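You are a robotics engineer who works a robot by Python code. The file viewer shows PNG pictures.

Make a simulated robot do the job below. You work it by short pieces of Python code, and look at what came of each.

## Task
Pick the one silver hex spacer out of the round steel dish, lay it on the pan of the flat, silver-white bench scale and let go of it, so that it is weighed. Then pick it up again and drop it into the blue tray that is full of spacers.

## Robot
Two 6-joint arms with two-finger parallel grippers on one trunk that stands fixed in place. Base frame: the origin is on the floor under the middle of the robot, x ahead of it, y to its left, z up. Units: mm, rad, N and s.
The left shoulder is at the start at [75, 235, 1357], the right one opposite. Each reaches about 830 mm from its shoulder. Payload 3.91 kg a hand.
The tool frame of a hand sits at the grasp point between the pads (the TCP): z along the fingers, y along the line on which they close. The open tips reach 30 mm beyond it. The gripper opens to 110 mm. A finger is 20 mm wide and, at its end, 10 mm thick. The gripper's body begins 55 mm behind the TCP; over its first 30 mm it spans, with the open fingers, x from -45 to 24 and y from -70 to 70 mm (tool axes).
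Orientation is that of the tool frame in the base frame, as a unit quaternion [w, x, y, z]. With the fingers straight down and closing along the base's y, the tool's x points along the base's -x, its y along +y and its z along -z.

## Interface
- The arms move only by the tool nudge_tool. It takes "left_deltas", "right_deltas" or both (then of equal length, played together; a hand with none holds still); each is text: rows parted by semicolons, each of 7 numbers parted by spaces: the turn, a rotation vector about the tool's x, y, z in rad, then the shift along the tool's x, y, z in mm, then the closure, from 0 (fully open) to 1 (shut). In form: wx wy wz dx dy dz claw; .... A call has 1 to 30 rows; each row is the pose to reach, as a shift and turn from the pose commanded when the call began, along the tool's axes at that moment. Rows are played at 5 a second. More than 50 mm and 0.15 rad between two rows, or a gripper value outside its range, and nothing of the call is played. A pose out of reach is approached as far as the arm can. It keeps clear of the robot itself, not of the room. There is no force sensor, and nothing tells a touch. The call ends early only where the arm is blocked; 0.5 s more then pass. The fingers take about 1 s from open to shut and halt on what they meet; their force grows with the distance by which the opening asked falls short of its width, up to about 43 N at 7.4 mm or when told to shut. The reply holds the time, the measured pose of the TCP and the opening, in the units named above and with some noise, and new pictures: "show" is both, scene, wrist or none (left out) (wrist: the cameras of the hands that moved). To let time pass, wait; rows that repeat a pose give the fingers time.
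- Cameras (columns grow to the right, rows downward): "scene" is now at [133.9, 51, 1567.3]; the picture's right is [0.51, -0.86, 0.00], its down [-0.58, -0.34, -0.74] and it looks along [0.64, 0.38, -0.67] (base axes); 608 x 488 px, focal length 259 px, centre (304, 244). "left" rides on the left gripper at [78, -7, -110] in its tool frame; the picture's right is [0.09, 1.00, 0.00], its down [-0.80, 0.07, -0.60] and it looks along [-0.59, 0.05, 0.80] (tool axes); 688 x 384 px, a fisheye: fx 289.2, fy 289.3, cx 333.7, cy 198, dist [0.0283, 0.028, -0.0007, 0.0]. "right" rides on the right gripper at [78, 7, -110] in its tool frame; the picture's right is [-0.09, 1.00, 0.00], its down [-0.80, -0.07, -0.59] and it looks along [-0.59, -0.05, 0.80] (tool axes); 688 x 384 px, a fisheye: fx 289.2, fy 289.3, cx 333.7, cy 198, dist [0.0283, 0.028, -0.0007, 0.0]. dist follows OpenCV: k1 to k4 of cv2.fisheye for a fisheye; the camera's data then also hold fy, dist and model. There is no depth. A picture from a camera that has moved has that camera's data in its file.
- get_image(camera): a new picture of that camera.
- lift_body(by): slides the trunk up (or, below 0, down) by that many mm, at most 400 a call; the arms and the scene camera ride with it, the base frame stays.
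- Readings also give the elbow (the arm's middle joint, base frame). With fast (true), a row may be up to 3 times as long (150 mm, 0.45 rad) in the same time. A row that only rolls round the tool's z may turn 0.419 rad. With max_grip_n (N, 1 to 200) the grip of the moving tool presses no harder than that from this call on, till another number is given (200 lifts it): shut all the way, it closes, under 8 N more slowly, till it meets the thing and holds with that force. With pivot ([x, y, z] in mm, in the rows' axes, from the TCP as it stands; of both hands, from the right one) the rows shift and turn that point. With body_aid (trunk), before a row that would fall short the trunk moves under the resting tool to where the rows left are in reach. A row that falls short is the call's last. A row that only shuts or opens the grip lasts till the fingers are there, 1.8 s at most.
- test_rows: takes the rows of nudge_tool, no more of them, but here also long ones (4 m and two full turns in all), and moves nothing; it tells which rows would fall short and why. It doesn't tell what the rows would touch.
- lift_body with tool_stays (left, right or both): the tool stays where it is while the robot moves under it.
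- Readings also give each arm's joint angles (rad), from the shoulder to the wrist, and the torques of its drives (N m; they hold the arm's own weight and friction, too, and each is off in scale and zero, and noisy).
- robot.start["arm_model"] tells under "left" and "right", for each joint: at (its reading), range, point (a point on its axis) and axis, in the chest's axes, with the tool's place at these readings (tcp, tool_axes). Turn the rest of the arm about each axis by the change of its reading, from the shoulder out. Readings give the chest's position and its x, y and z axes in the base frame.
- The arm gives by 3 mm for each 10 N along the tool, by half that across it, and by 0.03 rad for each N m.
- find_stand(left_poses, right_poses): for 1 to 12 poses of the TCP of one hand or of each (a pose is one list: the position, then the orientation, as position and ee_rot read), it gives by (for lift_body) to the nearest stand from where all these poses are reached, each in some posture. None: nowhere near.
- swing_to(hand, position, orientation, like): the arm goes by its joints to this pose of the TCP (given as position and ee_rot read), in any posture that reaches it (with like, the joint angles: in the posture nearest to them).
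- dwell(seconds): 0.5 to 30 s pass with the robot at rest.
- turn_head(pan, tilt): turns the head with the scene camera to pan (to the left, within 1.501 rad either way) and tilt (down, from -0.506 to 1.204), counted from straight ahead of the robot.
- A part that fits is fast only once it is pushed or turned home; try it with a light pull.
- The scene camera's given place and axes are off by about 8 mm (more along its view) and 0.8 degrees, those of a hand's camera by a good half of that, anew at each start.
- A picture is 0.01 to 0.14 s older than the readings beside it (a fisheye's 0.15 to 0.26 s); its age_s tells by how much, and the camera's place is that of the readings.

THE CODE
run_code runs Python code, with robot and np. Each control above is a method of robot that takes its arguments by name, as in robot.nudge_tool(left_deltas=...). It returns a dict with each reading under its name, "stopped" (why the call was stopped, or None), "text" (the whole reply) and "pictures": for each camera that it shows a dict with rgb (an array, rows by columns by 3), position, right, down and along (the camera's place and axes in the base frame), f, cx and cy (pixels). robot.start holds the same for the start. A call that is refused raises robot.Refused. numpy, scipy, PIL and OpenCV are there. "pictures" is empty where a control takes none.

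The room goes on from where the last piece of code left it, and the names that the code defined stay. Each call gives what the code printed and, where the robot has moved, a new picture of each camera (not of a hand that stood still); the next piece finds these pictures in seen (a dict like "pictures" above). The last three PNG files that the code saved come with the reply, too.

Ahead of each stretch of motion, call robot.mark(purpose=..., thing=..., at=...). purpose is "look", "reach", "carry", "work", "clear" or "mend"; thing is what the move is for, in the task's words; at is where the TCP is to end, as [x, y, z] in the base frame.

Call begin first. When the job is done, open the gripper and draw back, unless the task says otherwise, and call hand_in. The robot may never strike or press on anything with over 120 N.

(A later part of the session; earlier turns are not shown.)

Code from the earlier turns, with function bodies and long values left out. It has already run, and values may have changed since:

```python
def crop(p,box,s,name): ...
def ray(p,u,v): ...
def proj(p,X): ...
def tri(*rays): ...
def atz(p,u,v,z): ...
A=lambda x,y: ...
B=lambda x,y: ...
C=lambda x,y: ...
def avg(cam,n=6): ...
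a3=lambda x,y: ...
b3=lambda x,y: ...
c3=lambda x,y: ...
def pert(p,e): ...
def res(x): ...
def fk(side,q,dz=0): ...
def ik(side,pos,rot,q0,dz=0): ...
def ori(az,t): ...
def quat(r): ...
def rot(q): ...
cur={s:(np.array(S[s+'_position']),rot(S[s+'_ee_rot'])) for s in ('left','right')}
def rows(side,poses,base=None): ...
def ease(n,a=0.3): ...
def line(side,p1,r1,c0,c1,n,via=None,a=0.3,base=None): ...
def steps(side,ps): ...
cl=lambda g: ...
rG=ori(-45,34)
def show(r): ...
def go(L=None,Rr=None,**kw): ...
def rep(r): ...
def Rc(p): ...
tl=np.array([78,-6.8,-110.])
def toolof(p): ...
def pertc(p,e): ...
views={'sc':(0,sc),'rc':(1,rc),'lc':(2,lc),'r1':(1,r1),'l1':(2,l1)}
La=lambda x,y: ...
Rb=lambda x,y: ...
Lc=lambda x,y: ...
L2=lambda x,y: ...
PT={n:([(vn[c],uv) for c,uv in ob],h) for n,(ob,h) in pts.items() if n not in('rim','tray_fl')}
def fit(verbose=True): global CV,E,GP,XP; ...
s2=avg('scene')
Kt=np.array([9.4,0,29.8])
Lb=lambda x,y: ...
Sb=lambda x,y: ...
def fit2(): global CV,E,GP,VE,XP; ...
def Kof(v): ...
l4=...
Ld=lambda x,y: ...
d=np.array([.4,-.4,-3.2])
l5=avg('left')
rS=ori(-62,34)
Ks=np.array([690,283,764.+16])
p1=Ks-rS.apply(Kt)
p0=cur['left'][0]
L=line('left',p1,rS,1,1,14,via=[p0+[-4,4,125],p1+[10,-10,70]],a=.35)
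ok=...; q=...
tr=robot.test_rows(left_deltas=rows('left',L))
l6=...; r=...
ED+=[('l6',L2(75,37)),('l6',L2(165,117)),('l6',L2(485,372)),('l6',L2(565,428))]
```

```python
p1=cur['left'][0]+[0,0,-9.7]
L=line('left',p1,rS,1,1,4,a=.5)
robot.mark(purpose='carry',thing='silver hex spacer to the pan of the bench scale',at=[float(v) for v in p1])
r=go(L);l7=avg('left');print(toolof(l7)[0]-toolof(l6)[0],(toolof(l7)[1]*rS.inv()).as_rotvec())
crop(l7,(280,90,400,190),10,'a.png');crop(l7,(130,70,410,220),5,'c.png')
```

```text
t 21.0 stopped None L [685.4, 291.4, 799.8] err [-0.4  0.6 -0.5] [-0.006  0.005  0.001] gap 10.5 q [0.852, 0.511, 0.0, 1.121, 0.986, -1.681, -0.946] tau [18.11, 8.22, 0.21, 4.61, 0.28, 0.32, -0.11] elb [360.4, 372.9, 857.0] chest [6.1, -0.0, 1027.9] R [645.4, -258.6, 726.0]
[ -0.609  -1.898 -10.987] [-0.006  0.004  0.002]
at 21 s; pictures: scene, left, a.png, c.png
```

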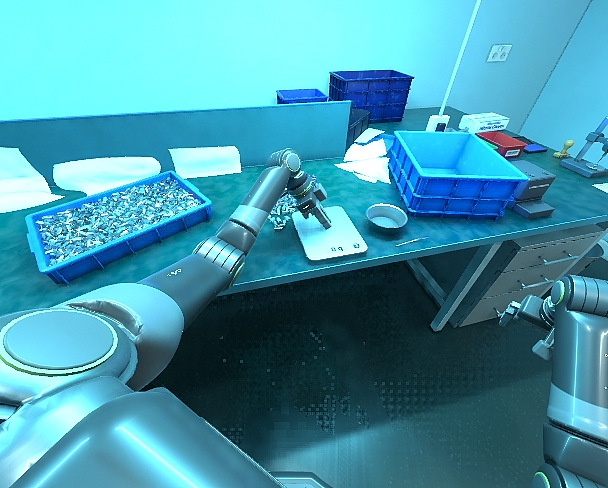

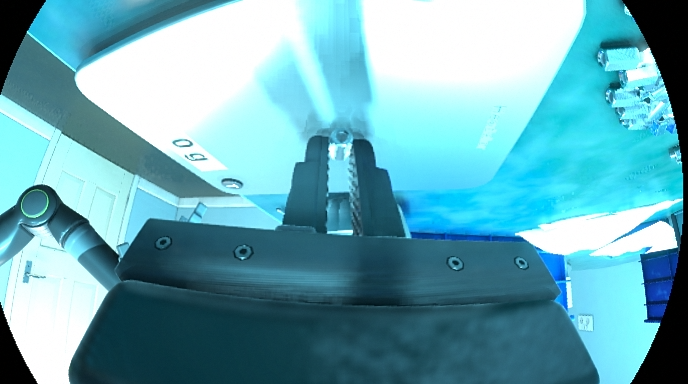

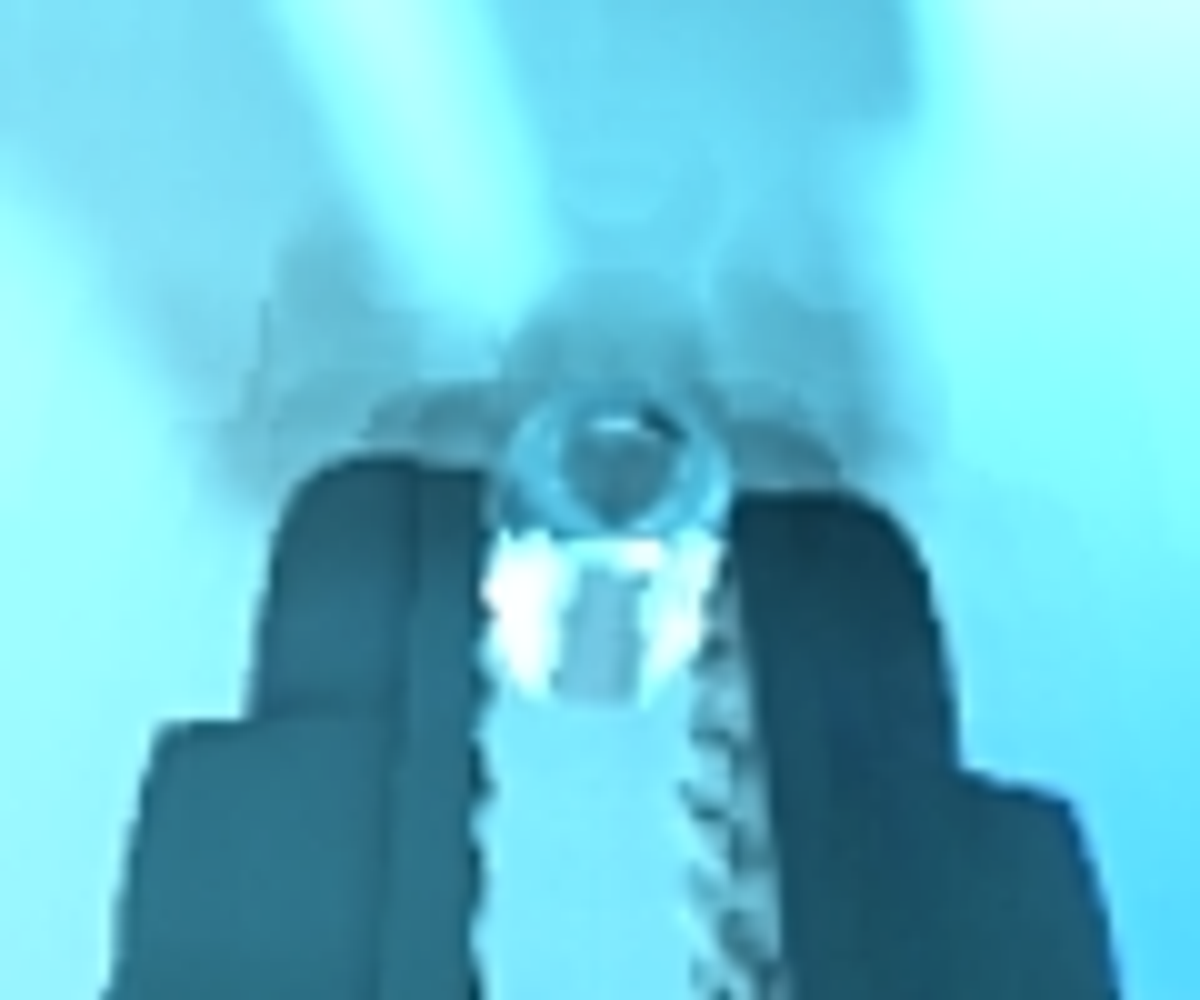

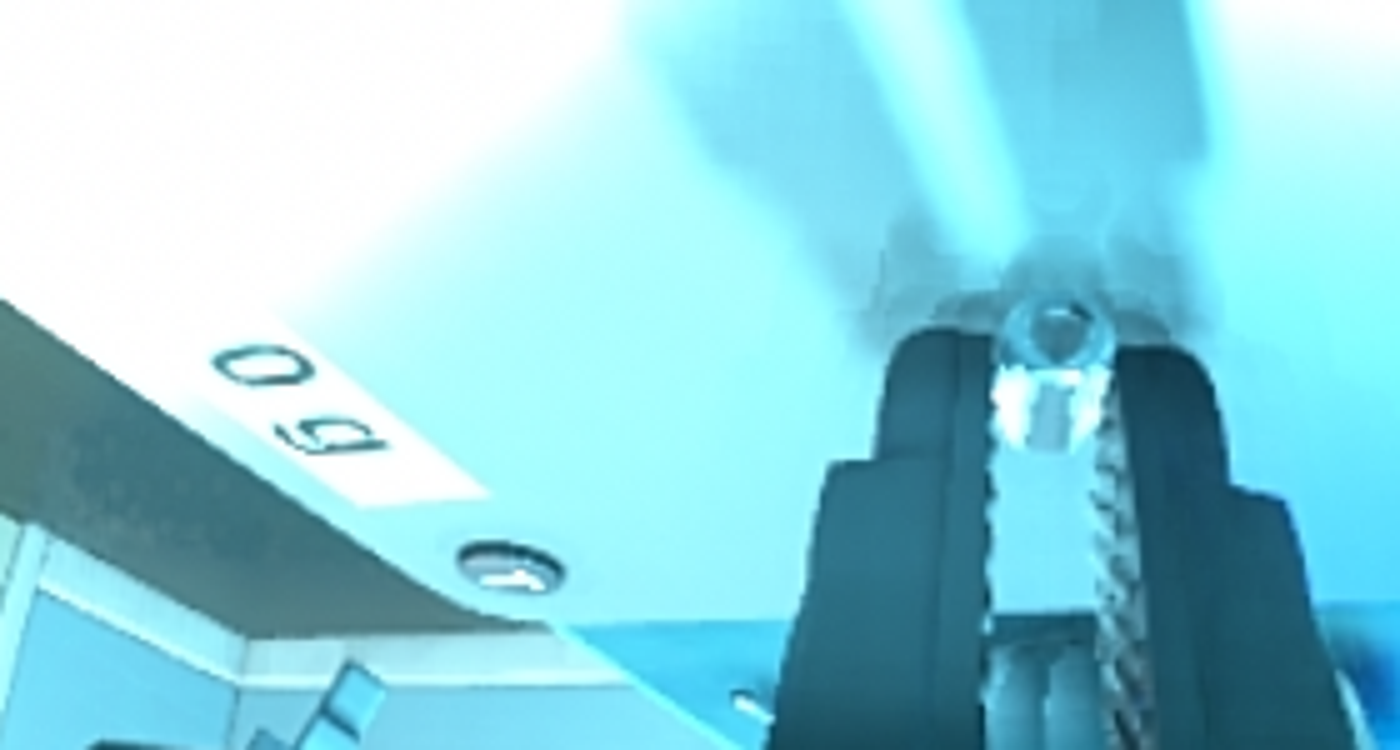

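```python
Le=lambda x,y:(130+x/5-.5,70+y/5-.5)
views['l7']=(2,l7)
PT['zero'][0].append(('l7',Le(264,365)));PT['g'][0].append(('l7',Le(334,437)));PT['button'][0].append(('l7',Le(511,568)))
fit2();print('K',Kof('l7'),Kof('l6'),Kof('l4'))
print(proj(CV['l7'],Kof('l7')),proj(CV['l7'],Kof('l7')-[0,0,3]))
```

```text
40.68845612951799 [[ 4.777 -0.174  0.144  0.     0.02  -0.005]
 [ 0.633 -0.958 -1.777  0.    -0.003 -0.001]
 [-2.323  3.129  4.347 -0.003 -0.002  0.   ]]
{'zt': (748.57, 1.0), 'hs': (19.61, 0.7), 'ht': (55.13, 5.4), 'th': (0.79, 0.0), 'c': (548.51, 1.2), 'dx': (808.28, 1.0), 'dy': (142.06, 1.0), 'zr': (788.66, 0.9), 'rr': (61.4, 0.4), 'zf': (751.36, 1.1), 'rf': (44.33, 0.5), 'ty': (1.11, 0.2), 'tz': (-0.06, 0.5), 'tx': (-0.54, 0.2), 'af': (9.88, 0.6)}
spacer [808.6 141.7 755.8] [1.2 1.1 1.3]
button [657.9 174.4 768.3] [0.8 1.3 1. ]
zero [613.9 222.2 768.1] [0.8 1.3 0.9]
g [624.8 206.3 768.3] [0.8 1.3 1. ]
logo [743.3 340.  768.1] [1.3 1.  1. ]
sc_nl [551.3 256.9 768. ] [1.3 1.6 1.1]
sc_nr [663.9 145.1 768.1] [1.6 1.5 1.1]
sc_fl [696.  401.9 768.2] [1.7 1.9 1.1]
lone [620.9 409.3 752.9] [1.7 2.3 2.2]
tw [732.2  83.1 751.8] [0.9 1.2 1.1]
tw2 [823.3  13.1 751.8] [1.3 1.4 1.3]
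paper [842.9 734.2 759.1] [ 6.4 10.2  8.6]
tray_nr [571.8 611.  803.7] [2.2 5.8 5.3]
tray_nl [179.6 719.7 803.7] [1.9 5.4 5.5]
rib1 [198.1 715.4 750.7] [2.  3.9 4.1]
rib2 [269.  695.9 750.4] [2.1 3.8 4.1]
hole [802.7 147.5 756.2] [1.1 1.  1.1]
topnear [803.  147.4 761.3] [1.1 1.  1.2]
topfar [814.7 135.9 761.2] [1.3 1.2 1.2]
{'sc': array([-0.035, -0.041,  0.01 ,  0.   , -0.   , -0.   ]), 'rc': array([ 0.096,  0.085, -0.129, -0.   ,  0.001,  0.001]), 'lc': array([-0.122,  0.169, -0.097, -0.001, -0.001, -0.001]), 'r1': array([-0.077, -0.113,  0.108,  0.   , -0.001, -0.001]), 'l1': array([ 0.537, -0.147,  0.013,  0.001,  0.004,  0.001]), 'l2': array([ 0.177,  0.116,  0.173, -0.001,  0.001,  0.   ]), 'l3': array([-0.26 , -0.839,  0.036,  0.002, -0.001, -0.001]), 's2': array([ 0.072,  0.039, -0.009, -0.   ,  0.   , -0.   ]), 'l4': array([-0.148,  0.498, -0.446, -0.   , -0.   ,  0.   ]), 'l6': array([-0.099, -0.195,  0.075, -0.001, -0.001,  0.001]), 'l7': array([-0.033,  0.107,  0.005, -0.   , -0.   , -0.   ])}
K [690.067 281.271 768.631] [690.49  283.094 779.383] [807.489 143.049 755.559]
[340.275 137.806] [340.534 132.968]
at 21 s; pictures: none, as the robot has not moved
```

```python
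pP=cur['left'][0]+[0,0,-1.3]
robot.mark(purpose='carry',thing='silver hex spacer to the pan of the bench scale',at=[float(v) for v in pP])
r=go([(pP,rS,1.0)])
hS=np.array([np.cos(np.radians(-62)),np.sin(np.radians(-62)),0])
pU=pP+[0,0,36]-hS*8
robot.mark(purpose='clear',thing='silver hex spacer on the pan of the bench scale',at=[float(v) for v in pU])
L=[(pP,rS,cl(28))]+line('left',pU,rS,cl(28),cl(28),5,via=[pP+[0,0,20]],a=.5)
r=go(L)
r=robot.dwell(seconds=1.5)
l8=avg('left');s8=avg('scene');print(toolof(l8)[0]-toolof(l7)[0])
crop(l8,(130,30,410,200),5,'c.png');crop(s8,(270,170,430,280),8,'b.png')
```

```text
t 21.5 stopped None L [686.5, 291.9, 798.7] err [ 0.7  1.1 -0.3] [-0.002  0.003  0.002] gap 10.5 q [0.853, 0.511, 0.0, 1.115, 0.984, -1.677, -0.951] tau [17.27, 8.12, 0.04, 5.2, 0.24, 0.19, -0.09] elb [360.9, 369.6, 854.9] chest [6.0, -0.0, 1027.9] R [645.3, -258.6, 726.0]
t 23.5 stopped None L [683.1, 298.2, 832.8] err [ 1.   0.3 -2.2] [-0.006  0.005  0.001] gap 27.5 q [0.888, 0.548, 0.0, 1.152, 1.023, -1.737, -0.904] tau [18.46, 9.33, 0.55, 4.67, 0.26, 0.14, -0.12] elb [365.4, 380.9, 874.3] chest [6.1, -0.0, 1027.9] R [645.4, -258.5, 725.9]
[-2.798  7.098 34.4  ]
at 25 s; pictures: scene, left, c.png, b.png
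```

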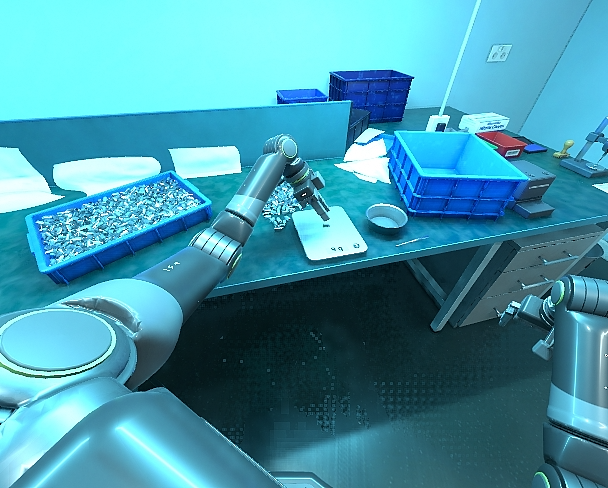

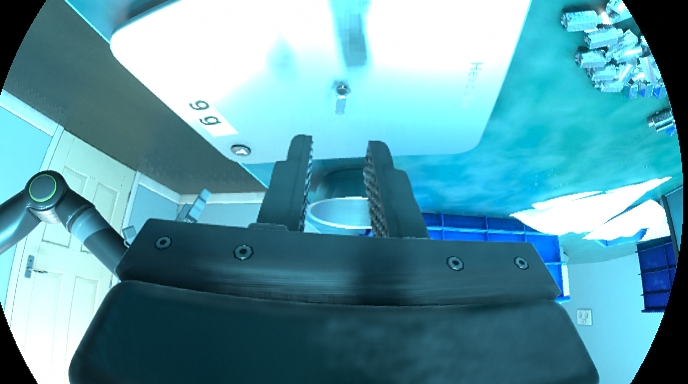

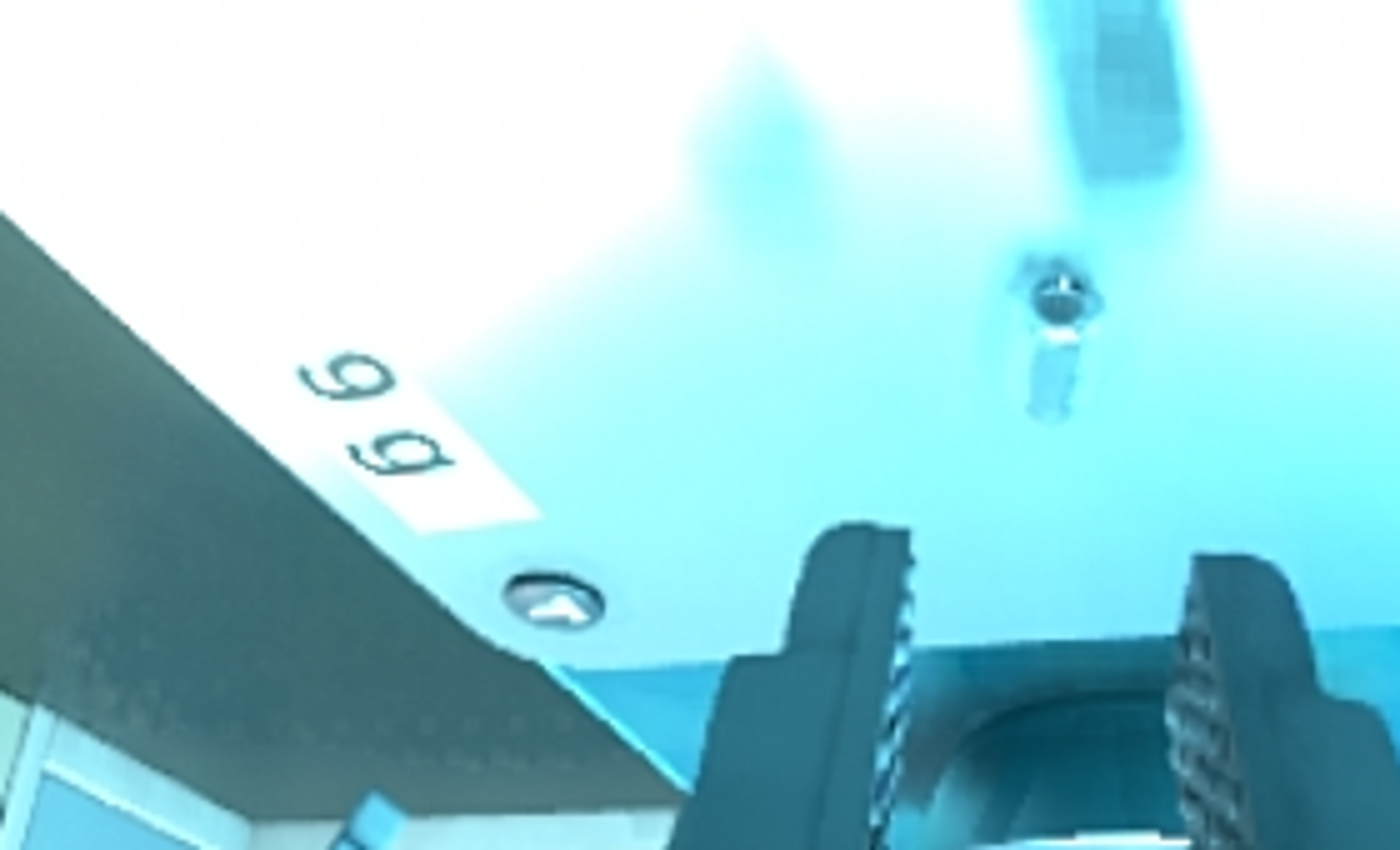

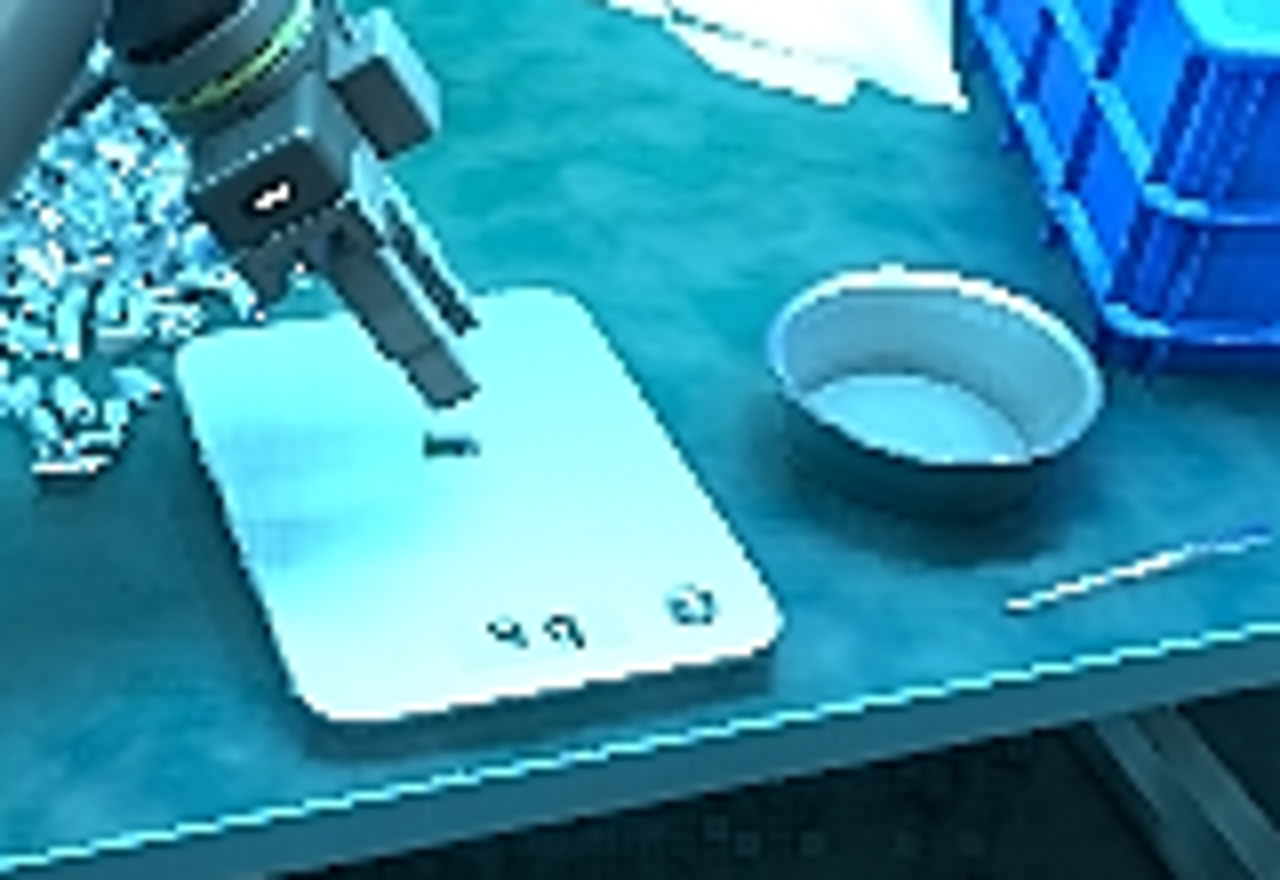

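```python
Lf=lambda x,y:(130+x/5-.5,30+y/5-.5)
c8=pertc(l8,E[2]);zp=768.2
print('button',atz(c8,*Lf(553,601),zp),XP['button'])
h8=atz(c8,*Lf(1060,298),zp+5);tn=atz(c8,*Lf(1058,342),zp+10);tf=atz(c8,*Lf(1048,421),zp+10)
print(h8,tn,tf,(tn+tf)/2,np.degrees(np.arctan2(*(tf-tn)[[1,0]])),'K at release',Kof('l7'))
l8b=avg('left',2);crop(l8b,(170,80,270,170),6,'a.png')
crop(s8,(10,160,230,300),6,'b.png')
c=pertc(s8,E[0]);T4=[atz(c,*uv,803) for uv in [(42,273),(212,204),(172,171),(26,215)]];print(T4,np.mean(T4,0))
```

```text
button [657.8 172.8 768.2] [657.887 174.355 768.32 ]
[684.3 291.6 773.2] [685.3 290.1 778.2] [692.7 276.7 778.2] [689.  283.4 778.2] -61.09081634885194 K at release [690.067 281.271 768.631]
[array([178.3, 722.3, 803. ]), array([567.7, 604.1, 803. ]), array([647.8, 878.3, 803. ]), array([ 260. , 1001.7,  803. ])] [413.45 801.6  803.  ]
at 25 s; pictures: a.png, b.png
```

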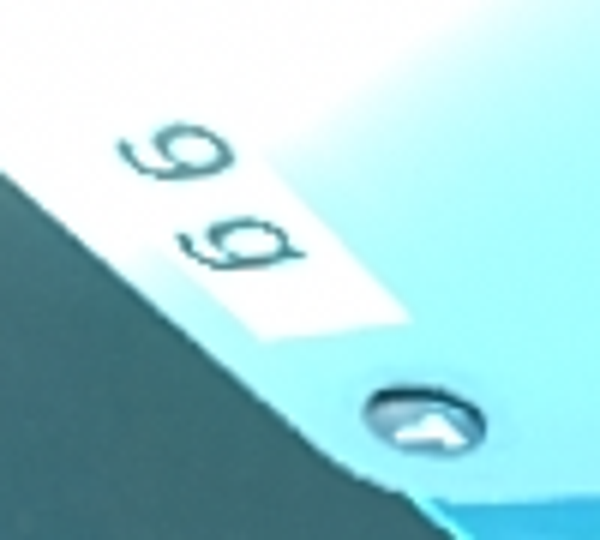

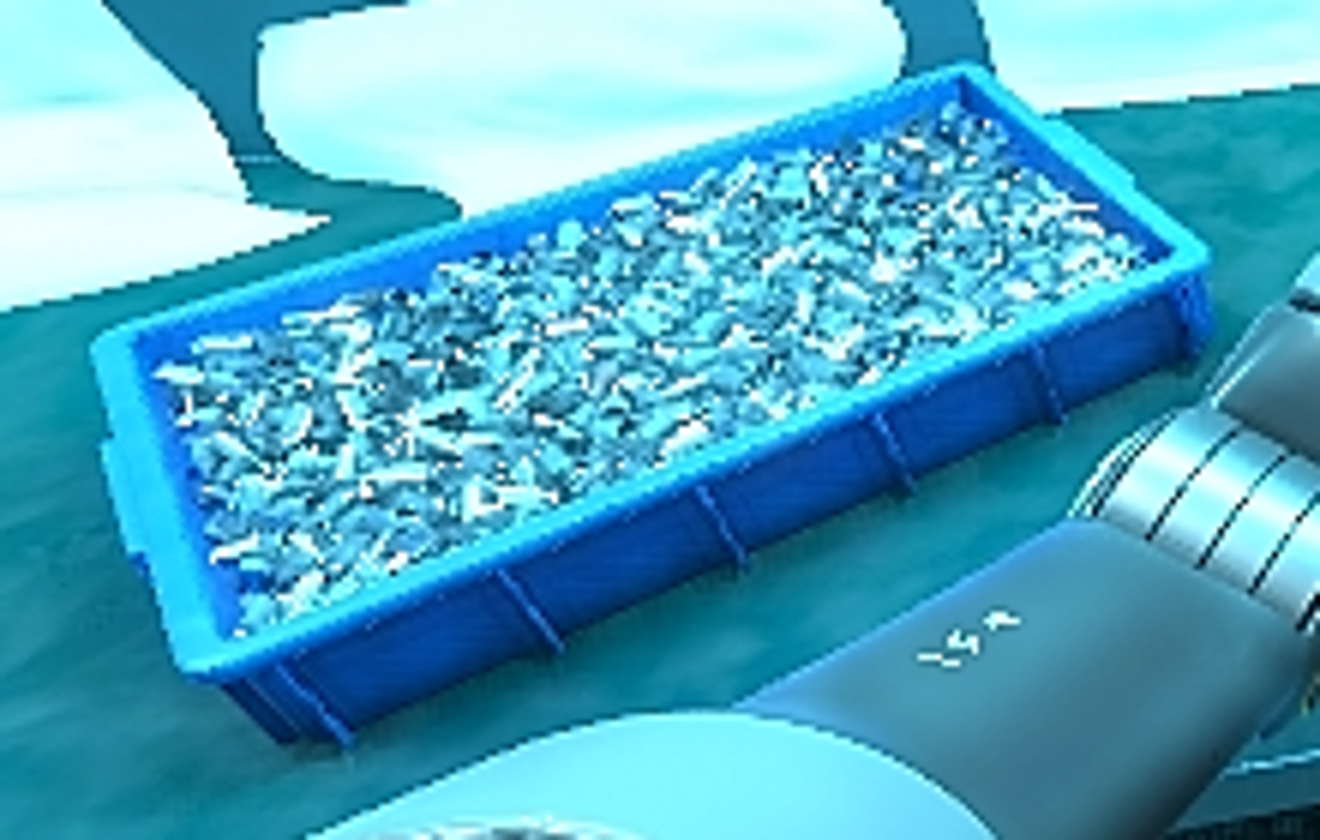

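```python
pG=pP-hS*1.5+[0,0,-0.2]
robot.mark(purpose='reach',thing='silver hex spacer on the pan of the bench scale',at=[float(v) for v in pG])
L=line('left',pG,rS,cl(28),cl(24),6,via=[pG+[0,0,20]],a=.5)
r=go(L);l9=avg('left',3);print(toolof(l9)[0]-toolof(l7)[0])
crop(l9,(280,90,400,190),10,'a.png');crop(l9,(130,70,410,220),5,'c.png')
```

```text
t 26.4 stopped None L [686.7, 291.1, 797.8] err [ 1.6 -1.1 -1. ] [ 0.    -0.     0.004] gap 26.3 q [0.853, 0.511, 0.0, 1.117, 0.984, -1.677, -0.953] tau [17.63, 7.65, 0.58, 5.49, 0.29, 0.18, 0.0] elb [361.3, 372.4, 854.7] chest [6.0, -0.0, 1027.9] R [645.4, -258.5, 726.0]
[ 2.202  0.744 -0.197]
at 26 s; pictures: scene, left, a.png, c.png
```

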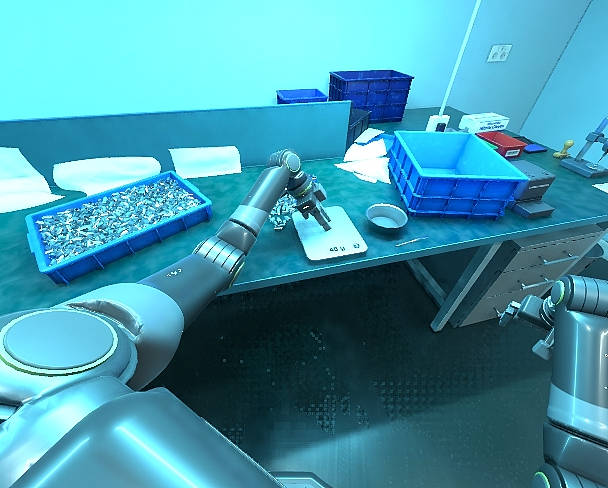

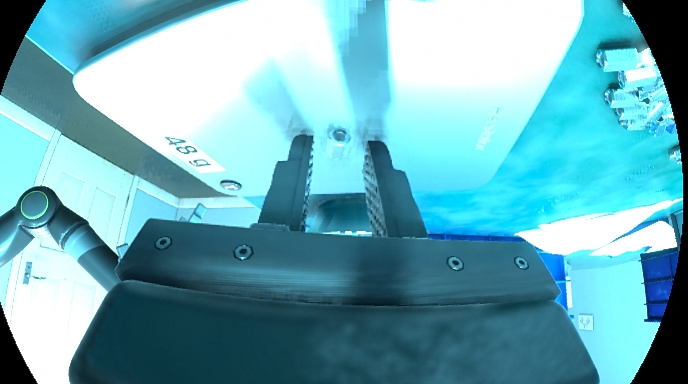

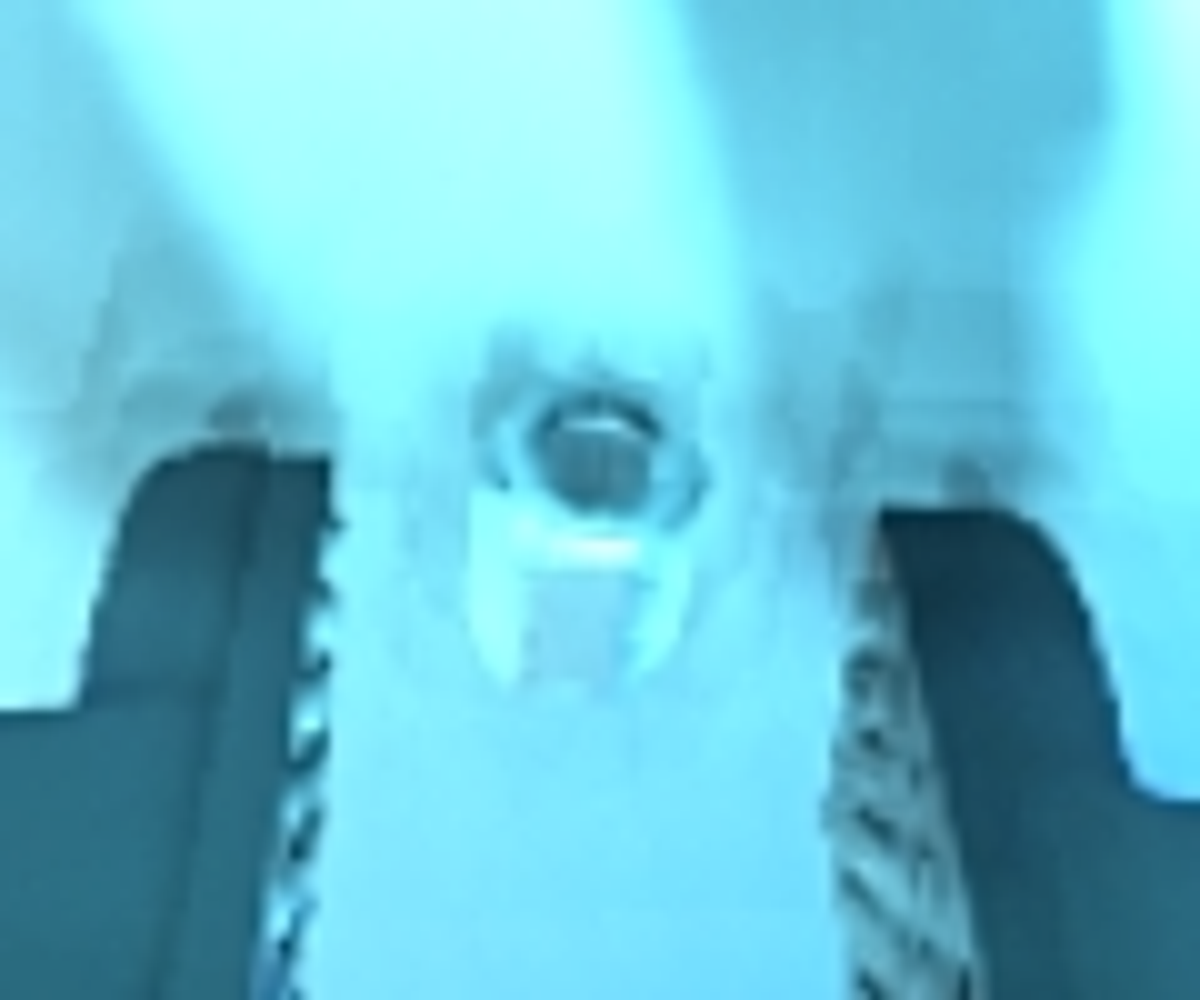

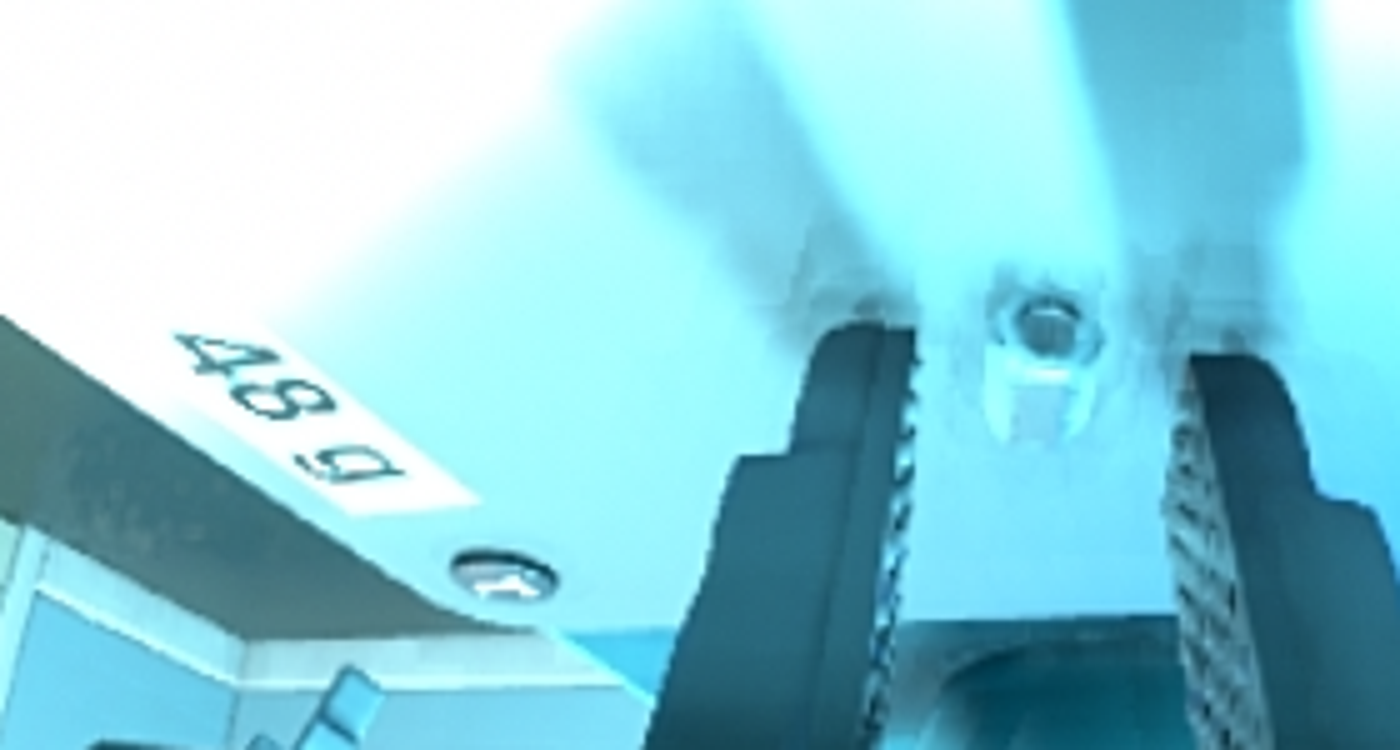

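```python
robot.mark(purpose='reach',thing='silver hex spacer on the pan of the bench scale',at=[float(v) for v in pG])
r=go([(pG,rS,1.0)],max_grip_n=18);l10=avg('left',3)
crop(l10,(280,90,400,190),8,'a.png')
rT=ori(10,22);KT=np.array([440,780,826.]);p1=KT-rT.apply(Kt);p0=cur['left'][0]
LT=line('left',p1,rT,1,1,21,via=[p0+[-5,8,120],p1+[60,-110,85]],a=.3)
q=r['left_joint angles']
for p,rr,c in LT:
    K=p+rr.apply(Kt);q,e=ik('left',p-[3,2,0],rr,q,-330)
    print(K.round(),'cam',(p+rr.apply(tl)).round(),'elb',fk('left',q,-330)[2][3].round(),q.round(2),round(e,1))
tr=robot.test_rows(left_deltas=rows('left',LT));print(tr['text'],steps('left',LT))
```

```text
t 28.0 stopped None L [686.3, 291.0, 797.7] err [ 1.2 -1.2 -1.1] [-0.004 -0.001 -0.   ] gap 11.0 q [0.85, 0.513, 0.0, 1.119, 0.988, -1.674, -0.953] tau [16.45, 7.68, 0.35, 4.7, 0.15, 0.02, -0.09] elb [359.6, 373.7, 857.5] chest [4.3, 0.8, 1028.5] R [645.3, -258.6, 726.1]
[689. 285. 771.] cam [619. 400. 848.] elb [361. 372. 854.] [ 0.86  0.51  0.    1.11  0.98 -1.68 -0.95] 0.0
[688. 286. 779.] cam [617. 400. 857.] elb [361. 374. 856.] [ 0.86  0.52  0.    1.13  0.98 -1.69 -0.91] 0.0
[685. 293. 795.] cam [610. 404. 873.] elb [361. 381. 861.] [ 0.87  0.54  0.    1.17  0.99 -1.72 -0.85] 0.0
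[678. 308. 814.] cam [597. 415. 894.] elb [356. 395. 867.] [ 0.86  0.59  0.    1.23  1.02 -1.74 -0.77] 0.0
[666. 333. 832.] cam [579. 434. 913.] elb [347. 416. 874.] [ 0.85  0.65  0.    1.28  1.06 -1.76 -0.69] 0.0
[650. 364. 846.] cam [557. 457. 929.] elb [332. 441. 883.] [ 0.82  0.74  0.    1.33  1.11 -1.77 -0.61] 0.0
[634. 398. 857.] cam [534. 483. 942.] elb [314. 467. 892.] [ 0.79  0.83  0.    1.37  1.16 -1.77 -0.54] 0.0
[617. 432. 865.] cam [512. 508. 952.] elb [293. 491. 903.] [ 0.75  0.92  0.    1.39  1.21 -1.75 -0.48] 0.0
[600. 467. 871.] cam [490. 533. 960.] elb [270. 512. 916.] [ 0.71  1.01  0.    1.39  1.26 -1.72 -0.44] 0.0
[583. 502. 875.] cam [469. 559. 965.] elb [246. 531. 930.] [ 0.66  1.1   0.    1.39  1.31 -1.69 -0.41] 0.0
[565. 537. 877.] cam [449. 584. 969.] elb [222. 547. 944.] [ 0.6   1.19  0.    1.37  1.36 -1.65 -0.39] 0.0
[548. 572. 877.] cam [429. 609. 971.] elb [200. 559. 959.] [ 0.54  1.27  0.    1.33  1.41 -1.6  -0.38] 0.0
[530. 607. 875.] cam [410. 633. 971.] elb [180. 568. 973.] [ 0.48  1.34  0.    1.29  1.45 -1.55 -0.37] 0.0
[513. 641. 872.] cam [392. 658. 970.] elb [164. 573. 986.] [ 0.42  1.39  0.    1.23  1.48 -1.51 -0.38] 0.0
[495. 676. 866.] cam [375. 682. 966.] elb [152. 577. 995.] [ 0.37  1.43  0.    1.16  1.5  -1.47 -0.39] 0.0
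[478. 709. 859.] cam [359. 704. 959.] elb [ 145.  579. 1000.] [ 0.34  1.46  0.    1.08  1.51 -1.44 -0.41] 0.0
[463. 737. 849.] cam [346. 724. 951.] elb [ 142.  579. 1000.] [ 0.32  1.46  0.    1.    1.5  -1.42 -0.43] 0.0
[452. 758. 840.] cam [336. 739. 942.] elb [143. 579. 998.] [ 0.32  1.45  0.    0.93  1.48 -1.4  -0.45] 0.0
[444. 772. 832.] cam [330. 748. 935.] elb [145. 578. 995.] [ 0.33  1.44  0.    0.88  1.46 -1.39 -0.46] 0.0
[441. 779. 827.] cam [328. 752. 931.] elb [146. 578. 993.] [ 0.33  1.44  0.    0.85  1.44 -1.39 -0.47] 0.0
[440. 780. 826.] cam [327. 753. 930.] elb [146. 578. 993.] [ 0.33  1.44  0.    0.85  1.44 -1.39 -0.47] 0.0
every row is in reach (np.float64(38.54706029378079), 0.08251577405217173)
at 28 s; pictures: scene, left, a.png
```

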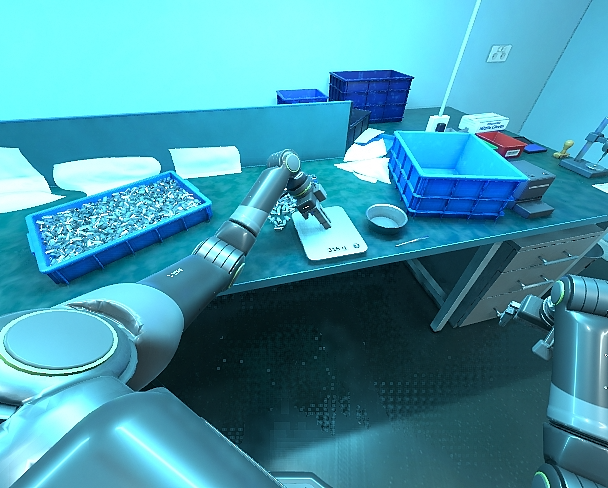

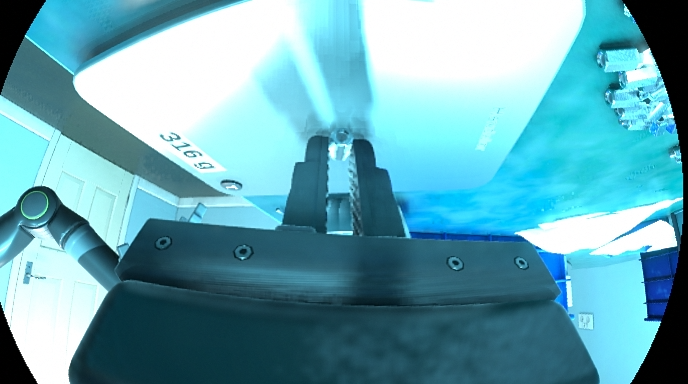

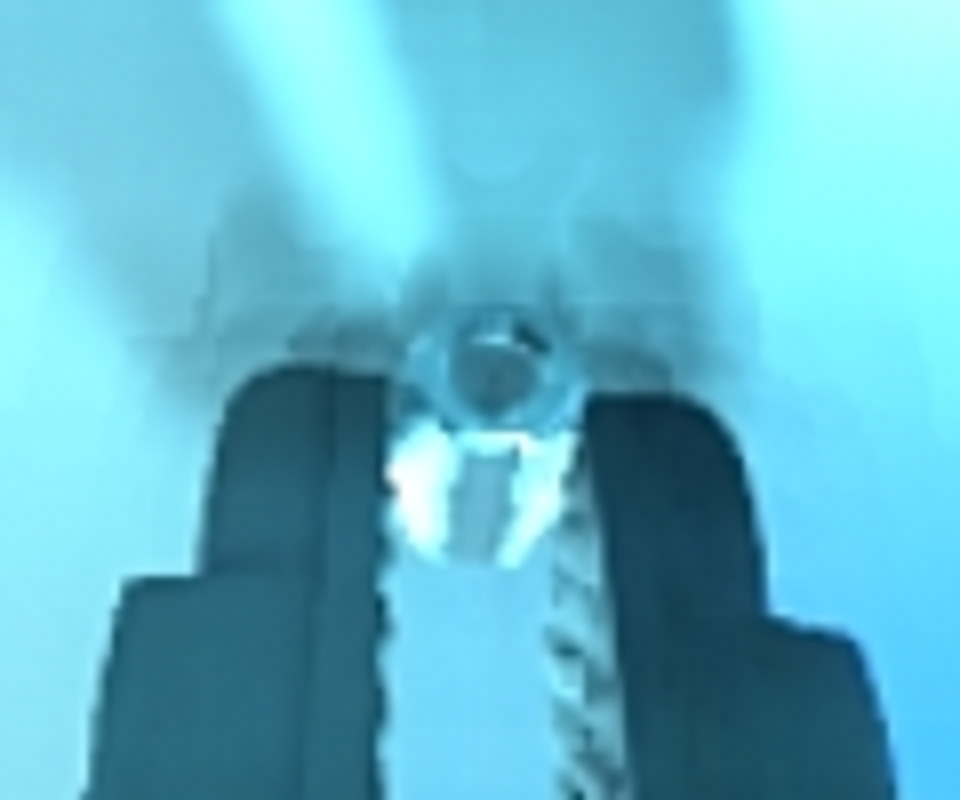

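```python
robot.mark(purpose='carry',thing='silver hex spacer to the blue tray full of spacers',at=[float(v) for v in LT[-1][0]])
r=go(LT);l11=avg('left');s11=avg('scene')
crop(l11,(200,20,480,220),5,'a.png');crop(s11,(0,110,420,300),3,'b.png')
```

```text
t 33.1 stopped None L [438.0, 779.3, 855.0] err [ 0.4 -0.3 -2.2] [-0.004 -0.002 -0.004] gap 0.0 q [0.318, 1.438, 0.0, 0.848, 1.457, -1.381, -0.476] tau [7.16, 21.16, 0.17, 2.1, 0.14, 0.3, -0.1] elb [145.0, 578.2, 997.2] chest [3.9, 2.5, 1028.4] R [645.3, -258.3, 726.1]
at 33 s; pictures: scene, left, a.png, b.png
```

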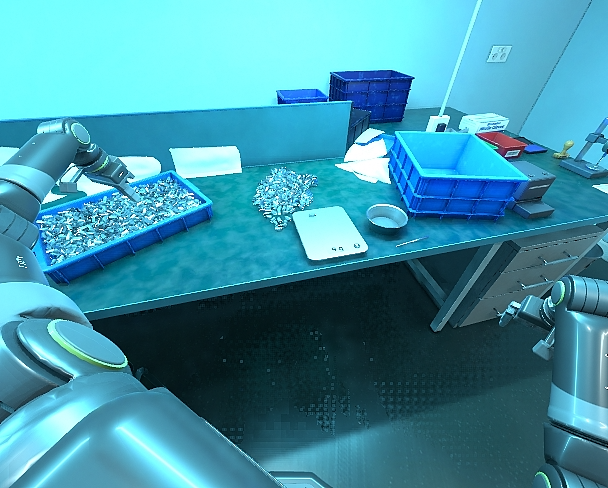

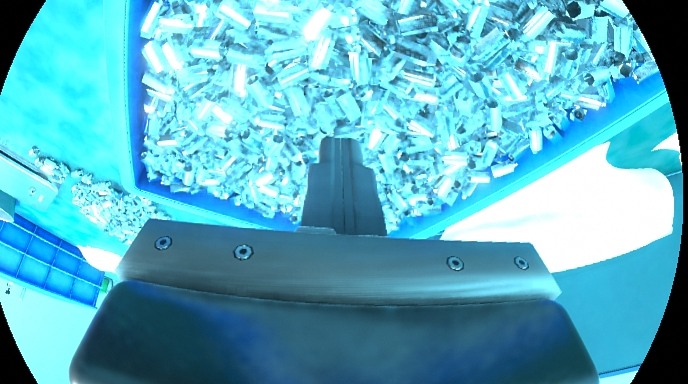

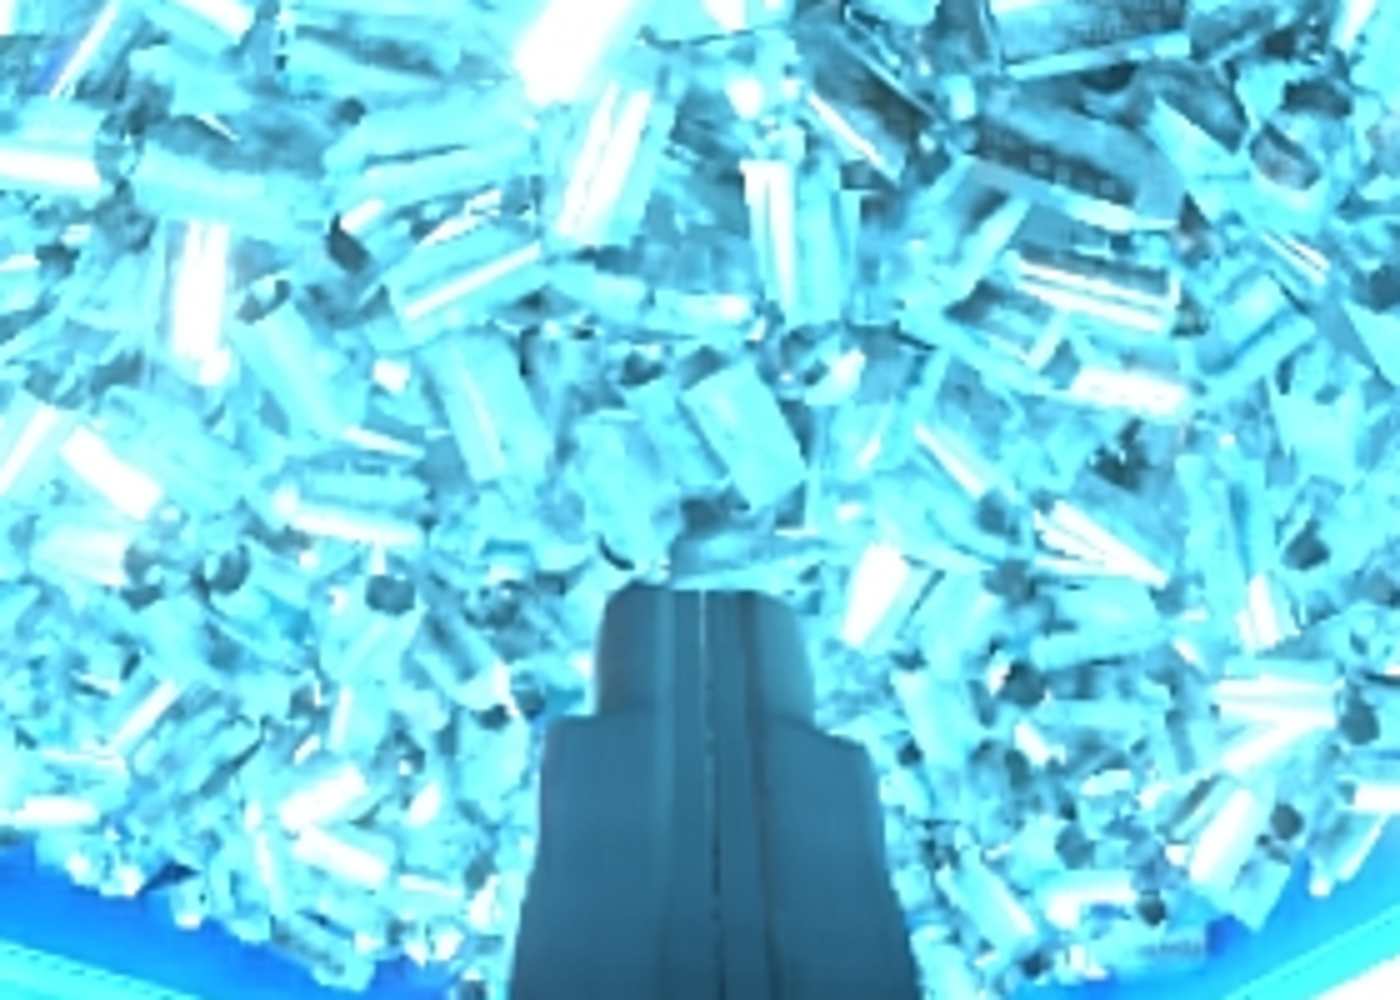

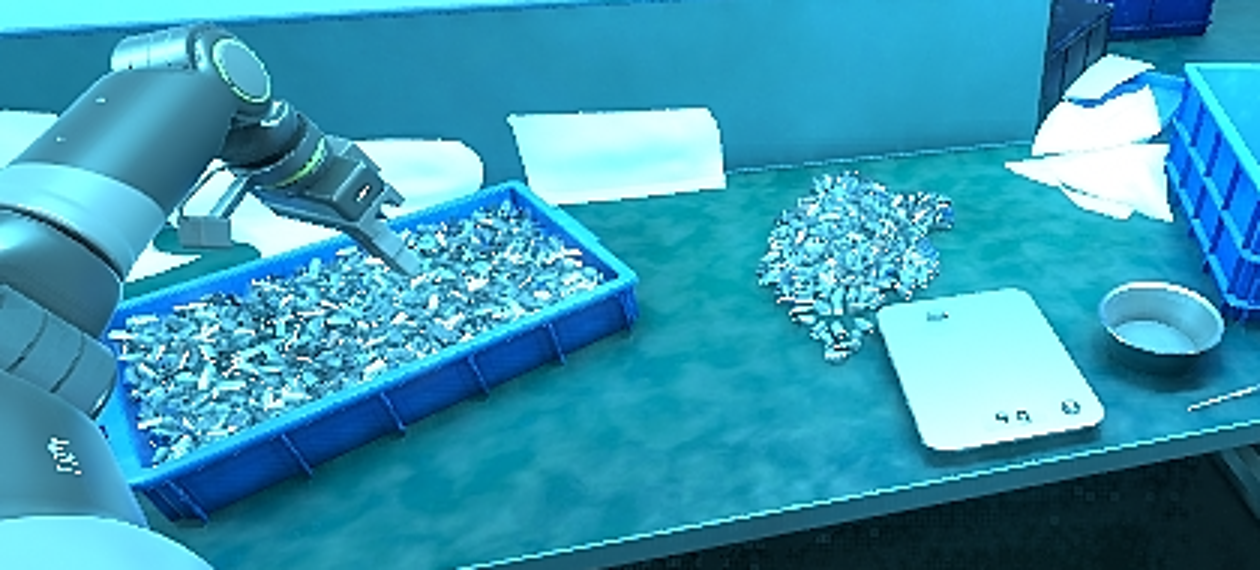

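```python
s12=avg('scene',10);l12=avg('left',8)
crop(s12,(270,190,370,265),12,'a.png');crop(l12,(0,130,110,240),10,'b.png');crop(s8,(270,190,370,265),12,'c.png')
print(s12['position'],s12['along'],s2['position'],s2['along'])
```

```text
[ 133.2   49.5 1239.2] [ 0.636  0.379 -0.672] [ 135.    47.2 1239.1] [ 0.635  0.381 -0.672]
at 33 s; pictures: a.png, b.png, c.png
```

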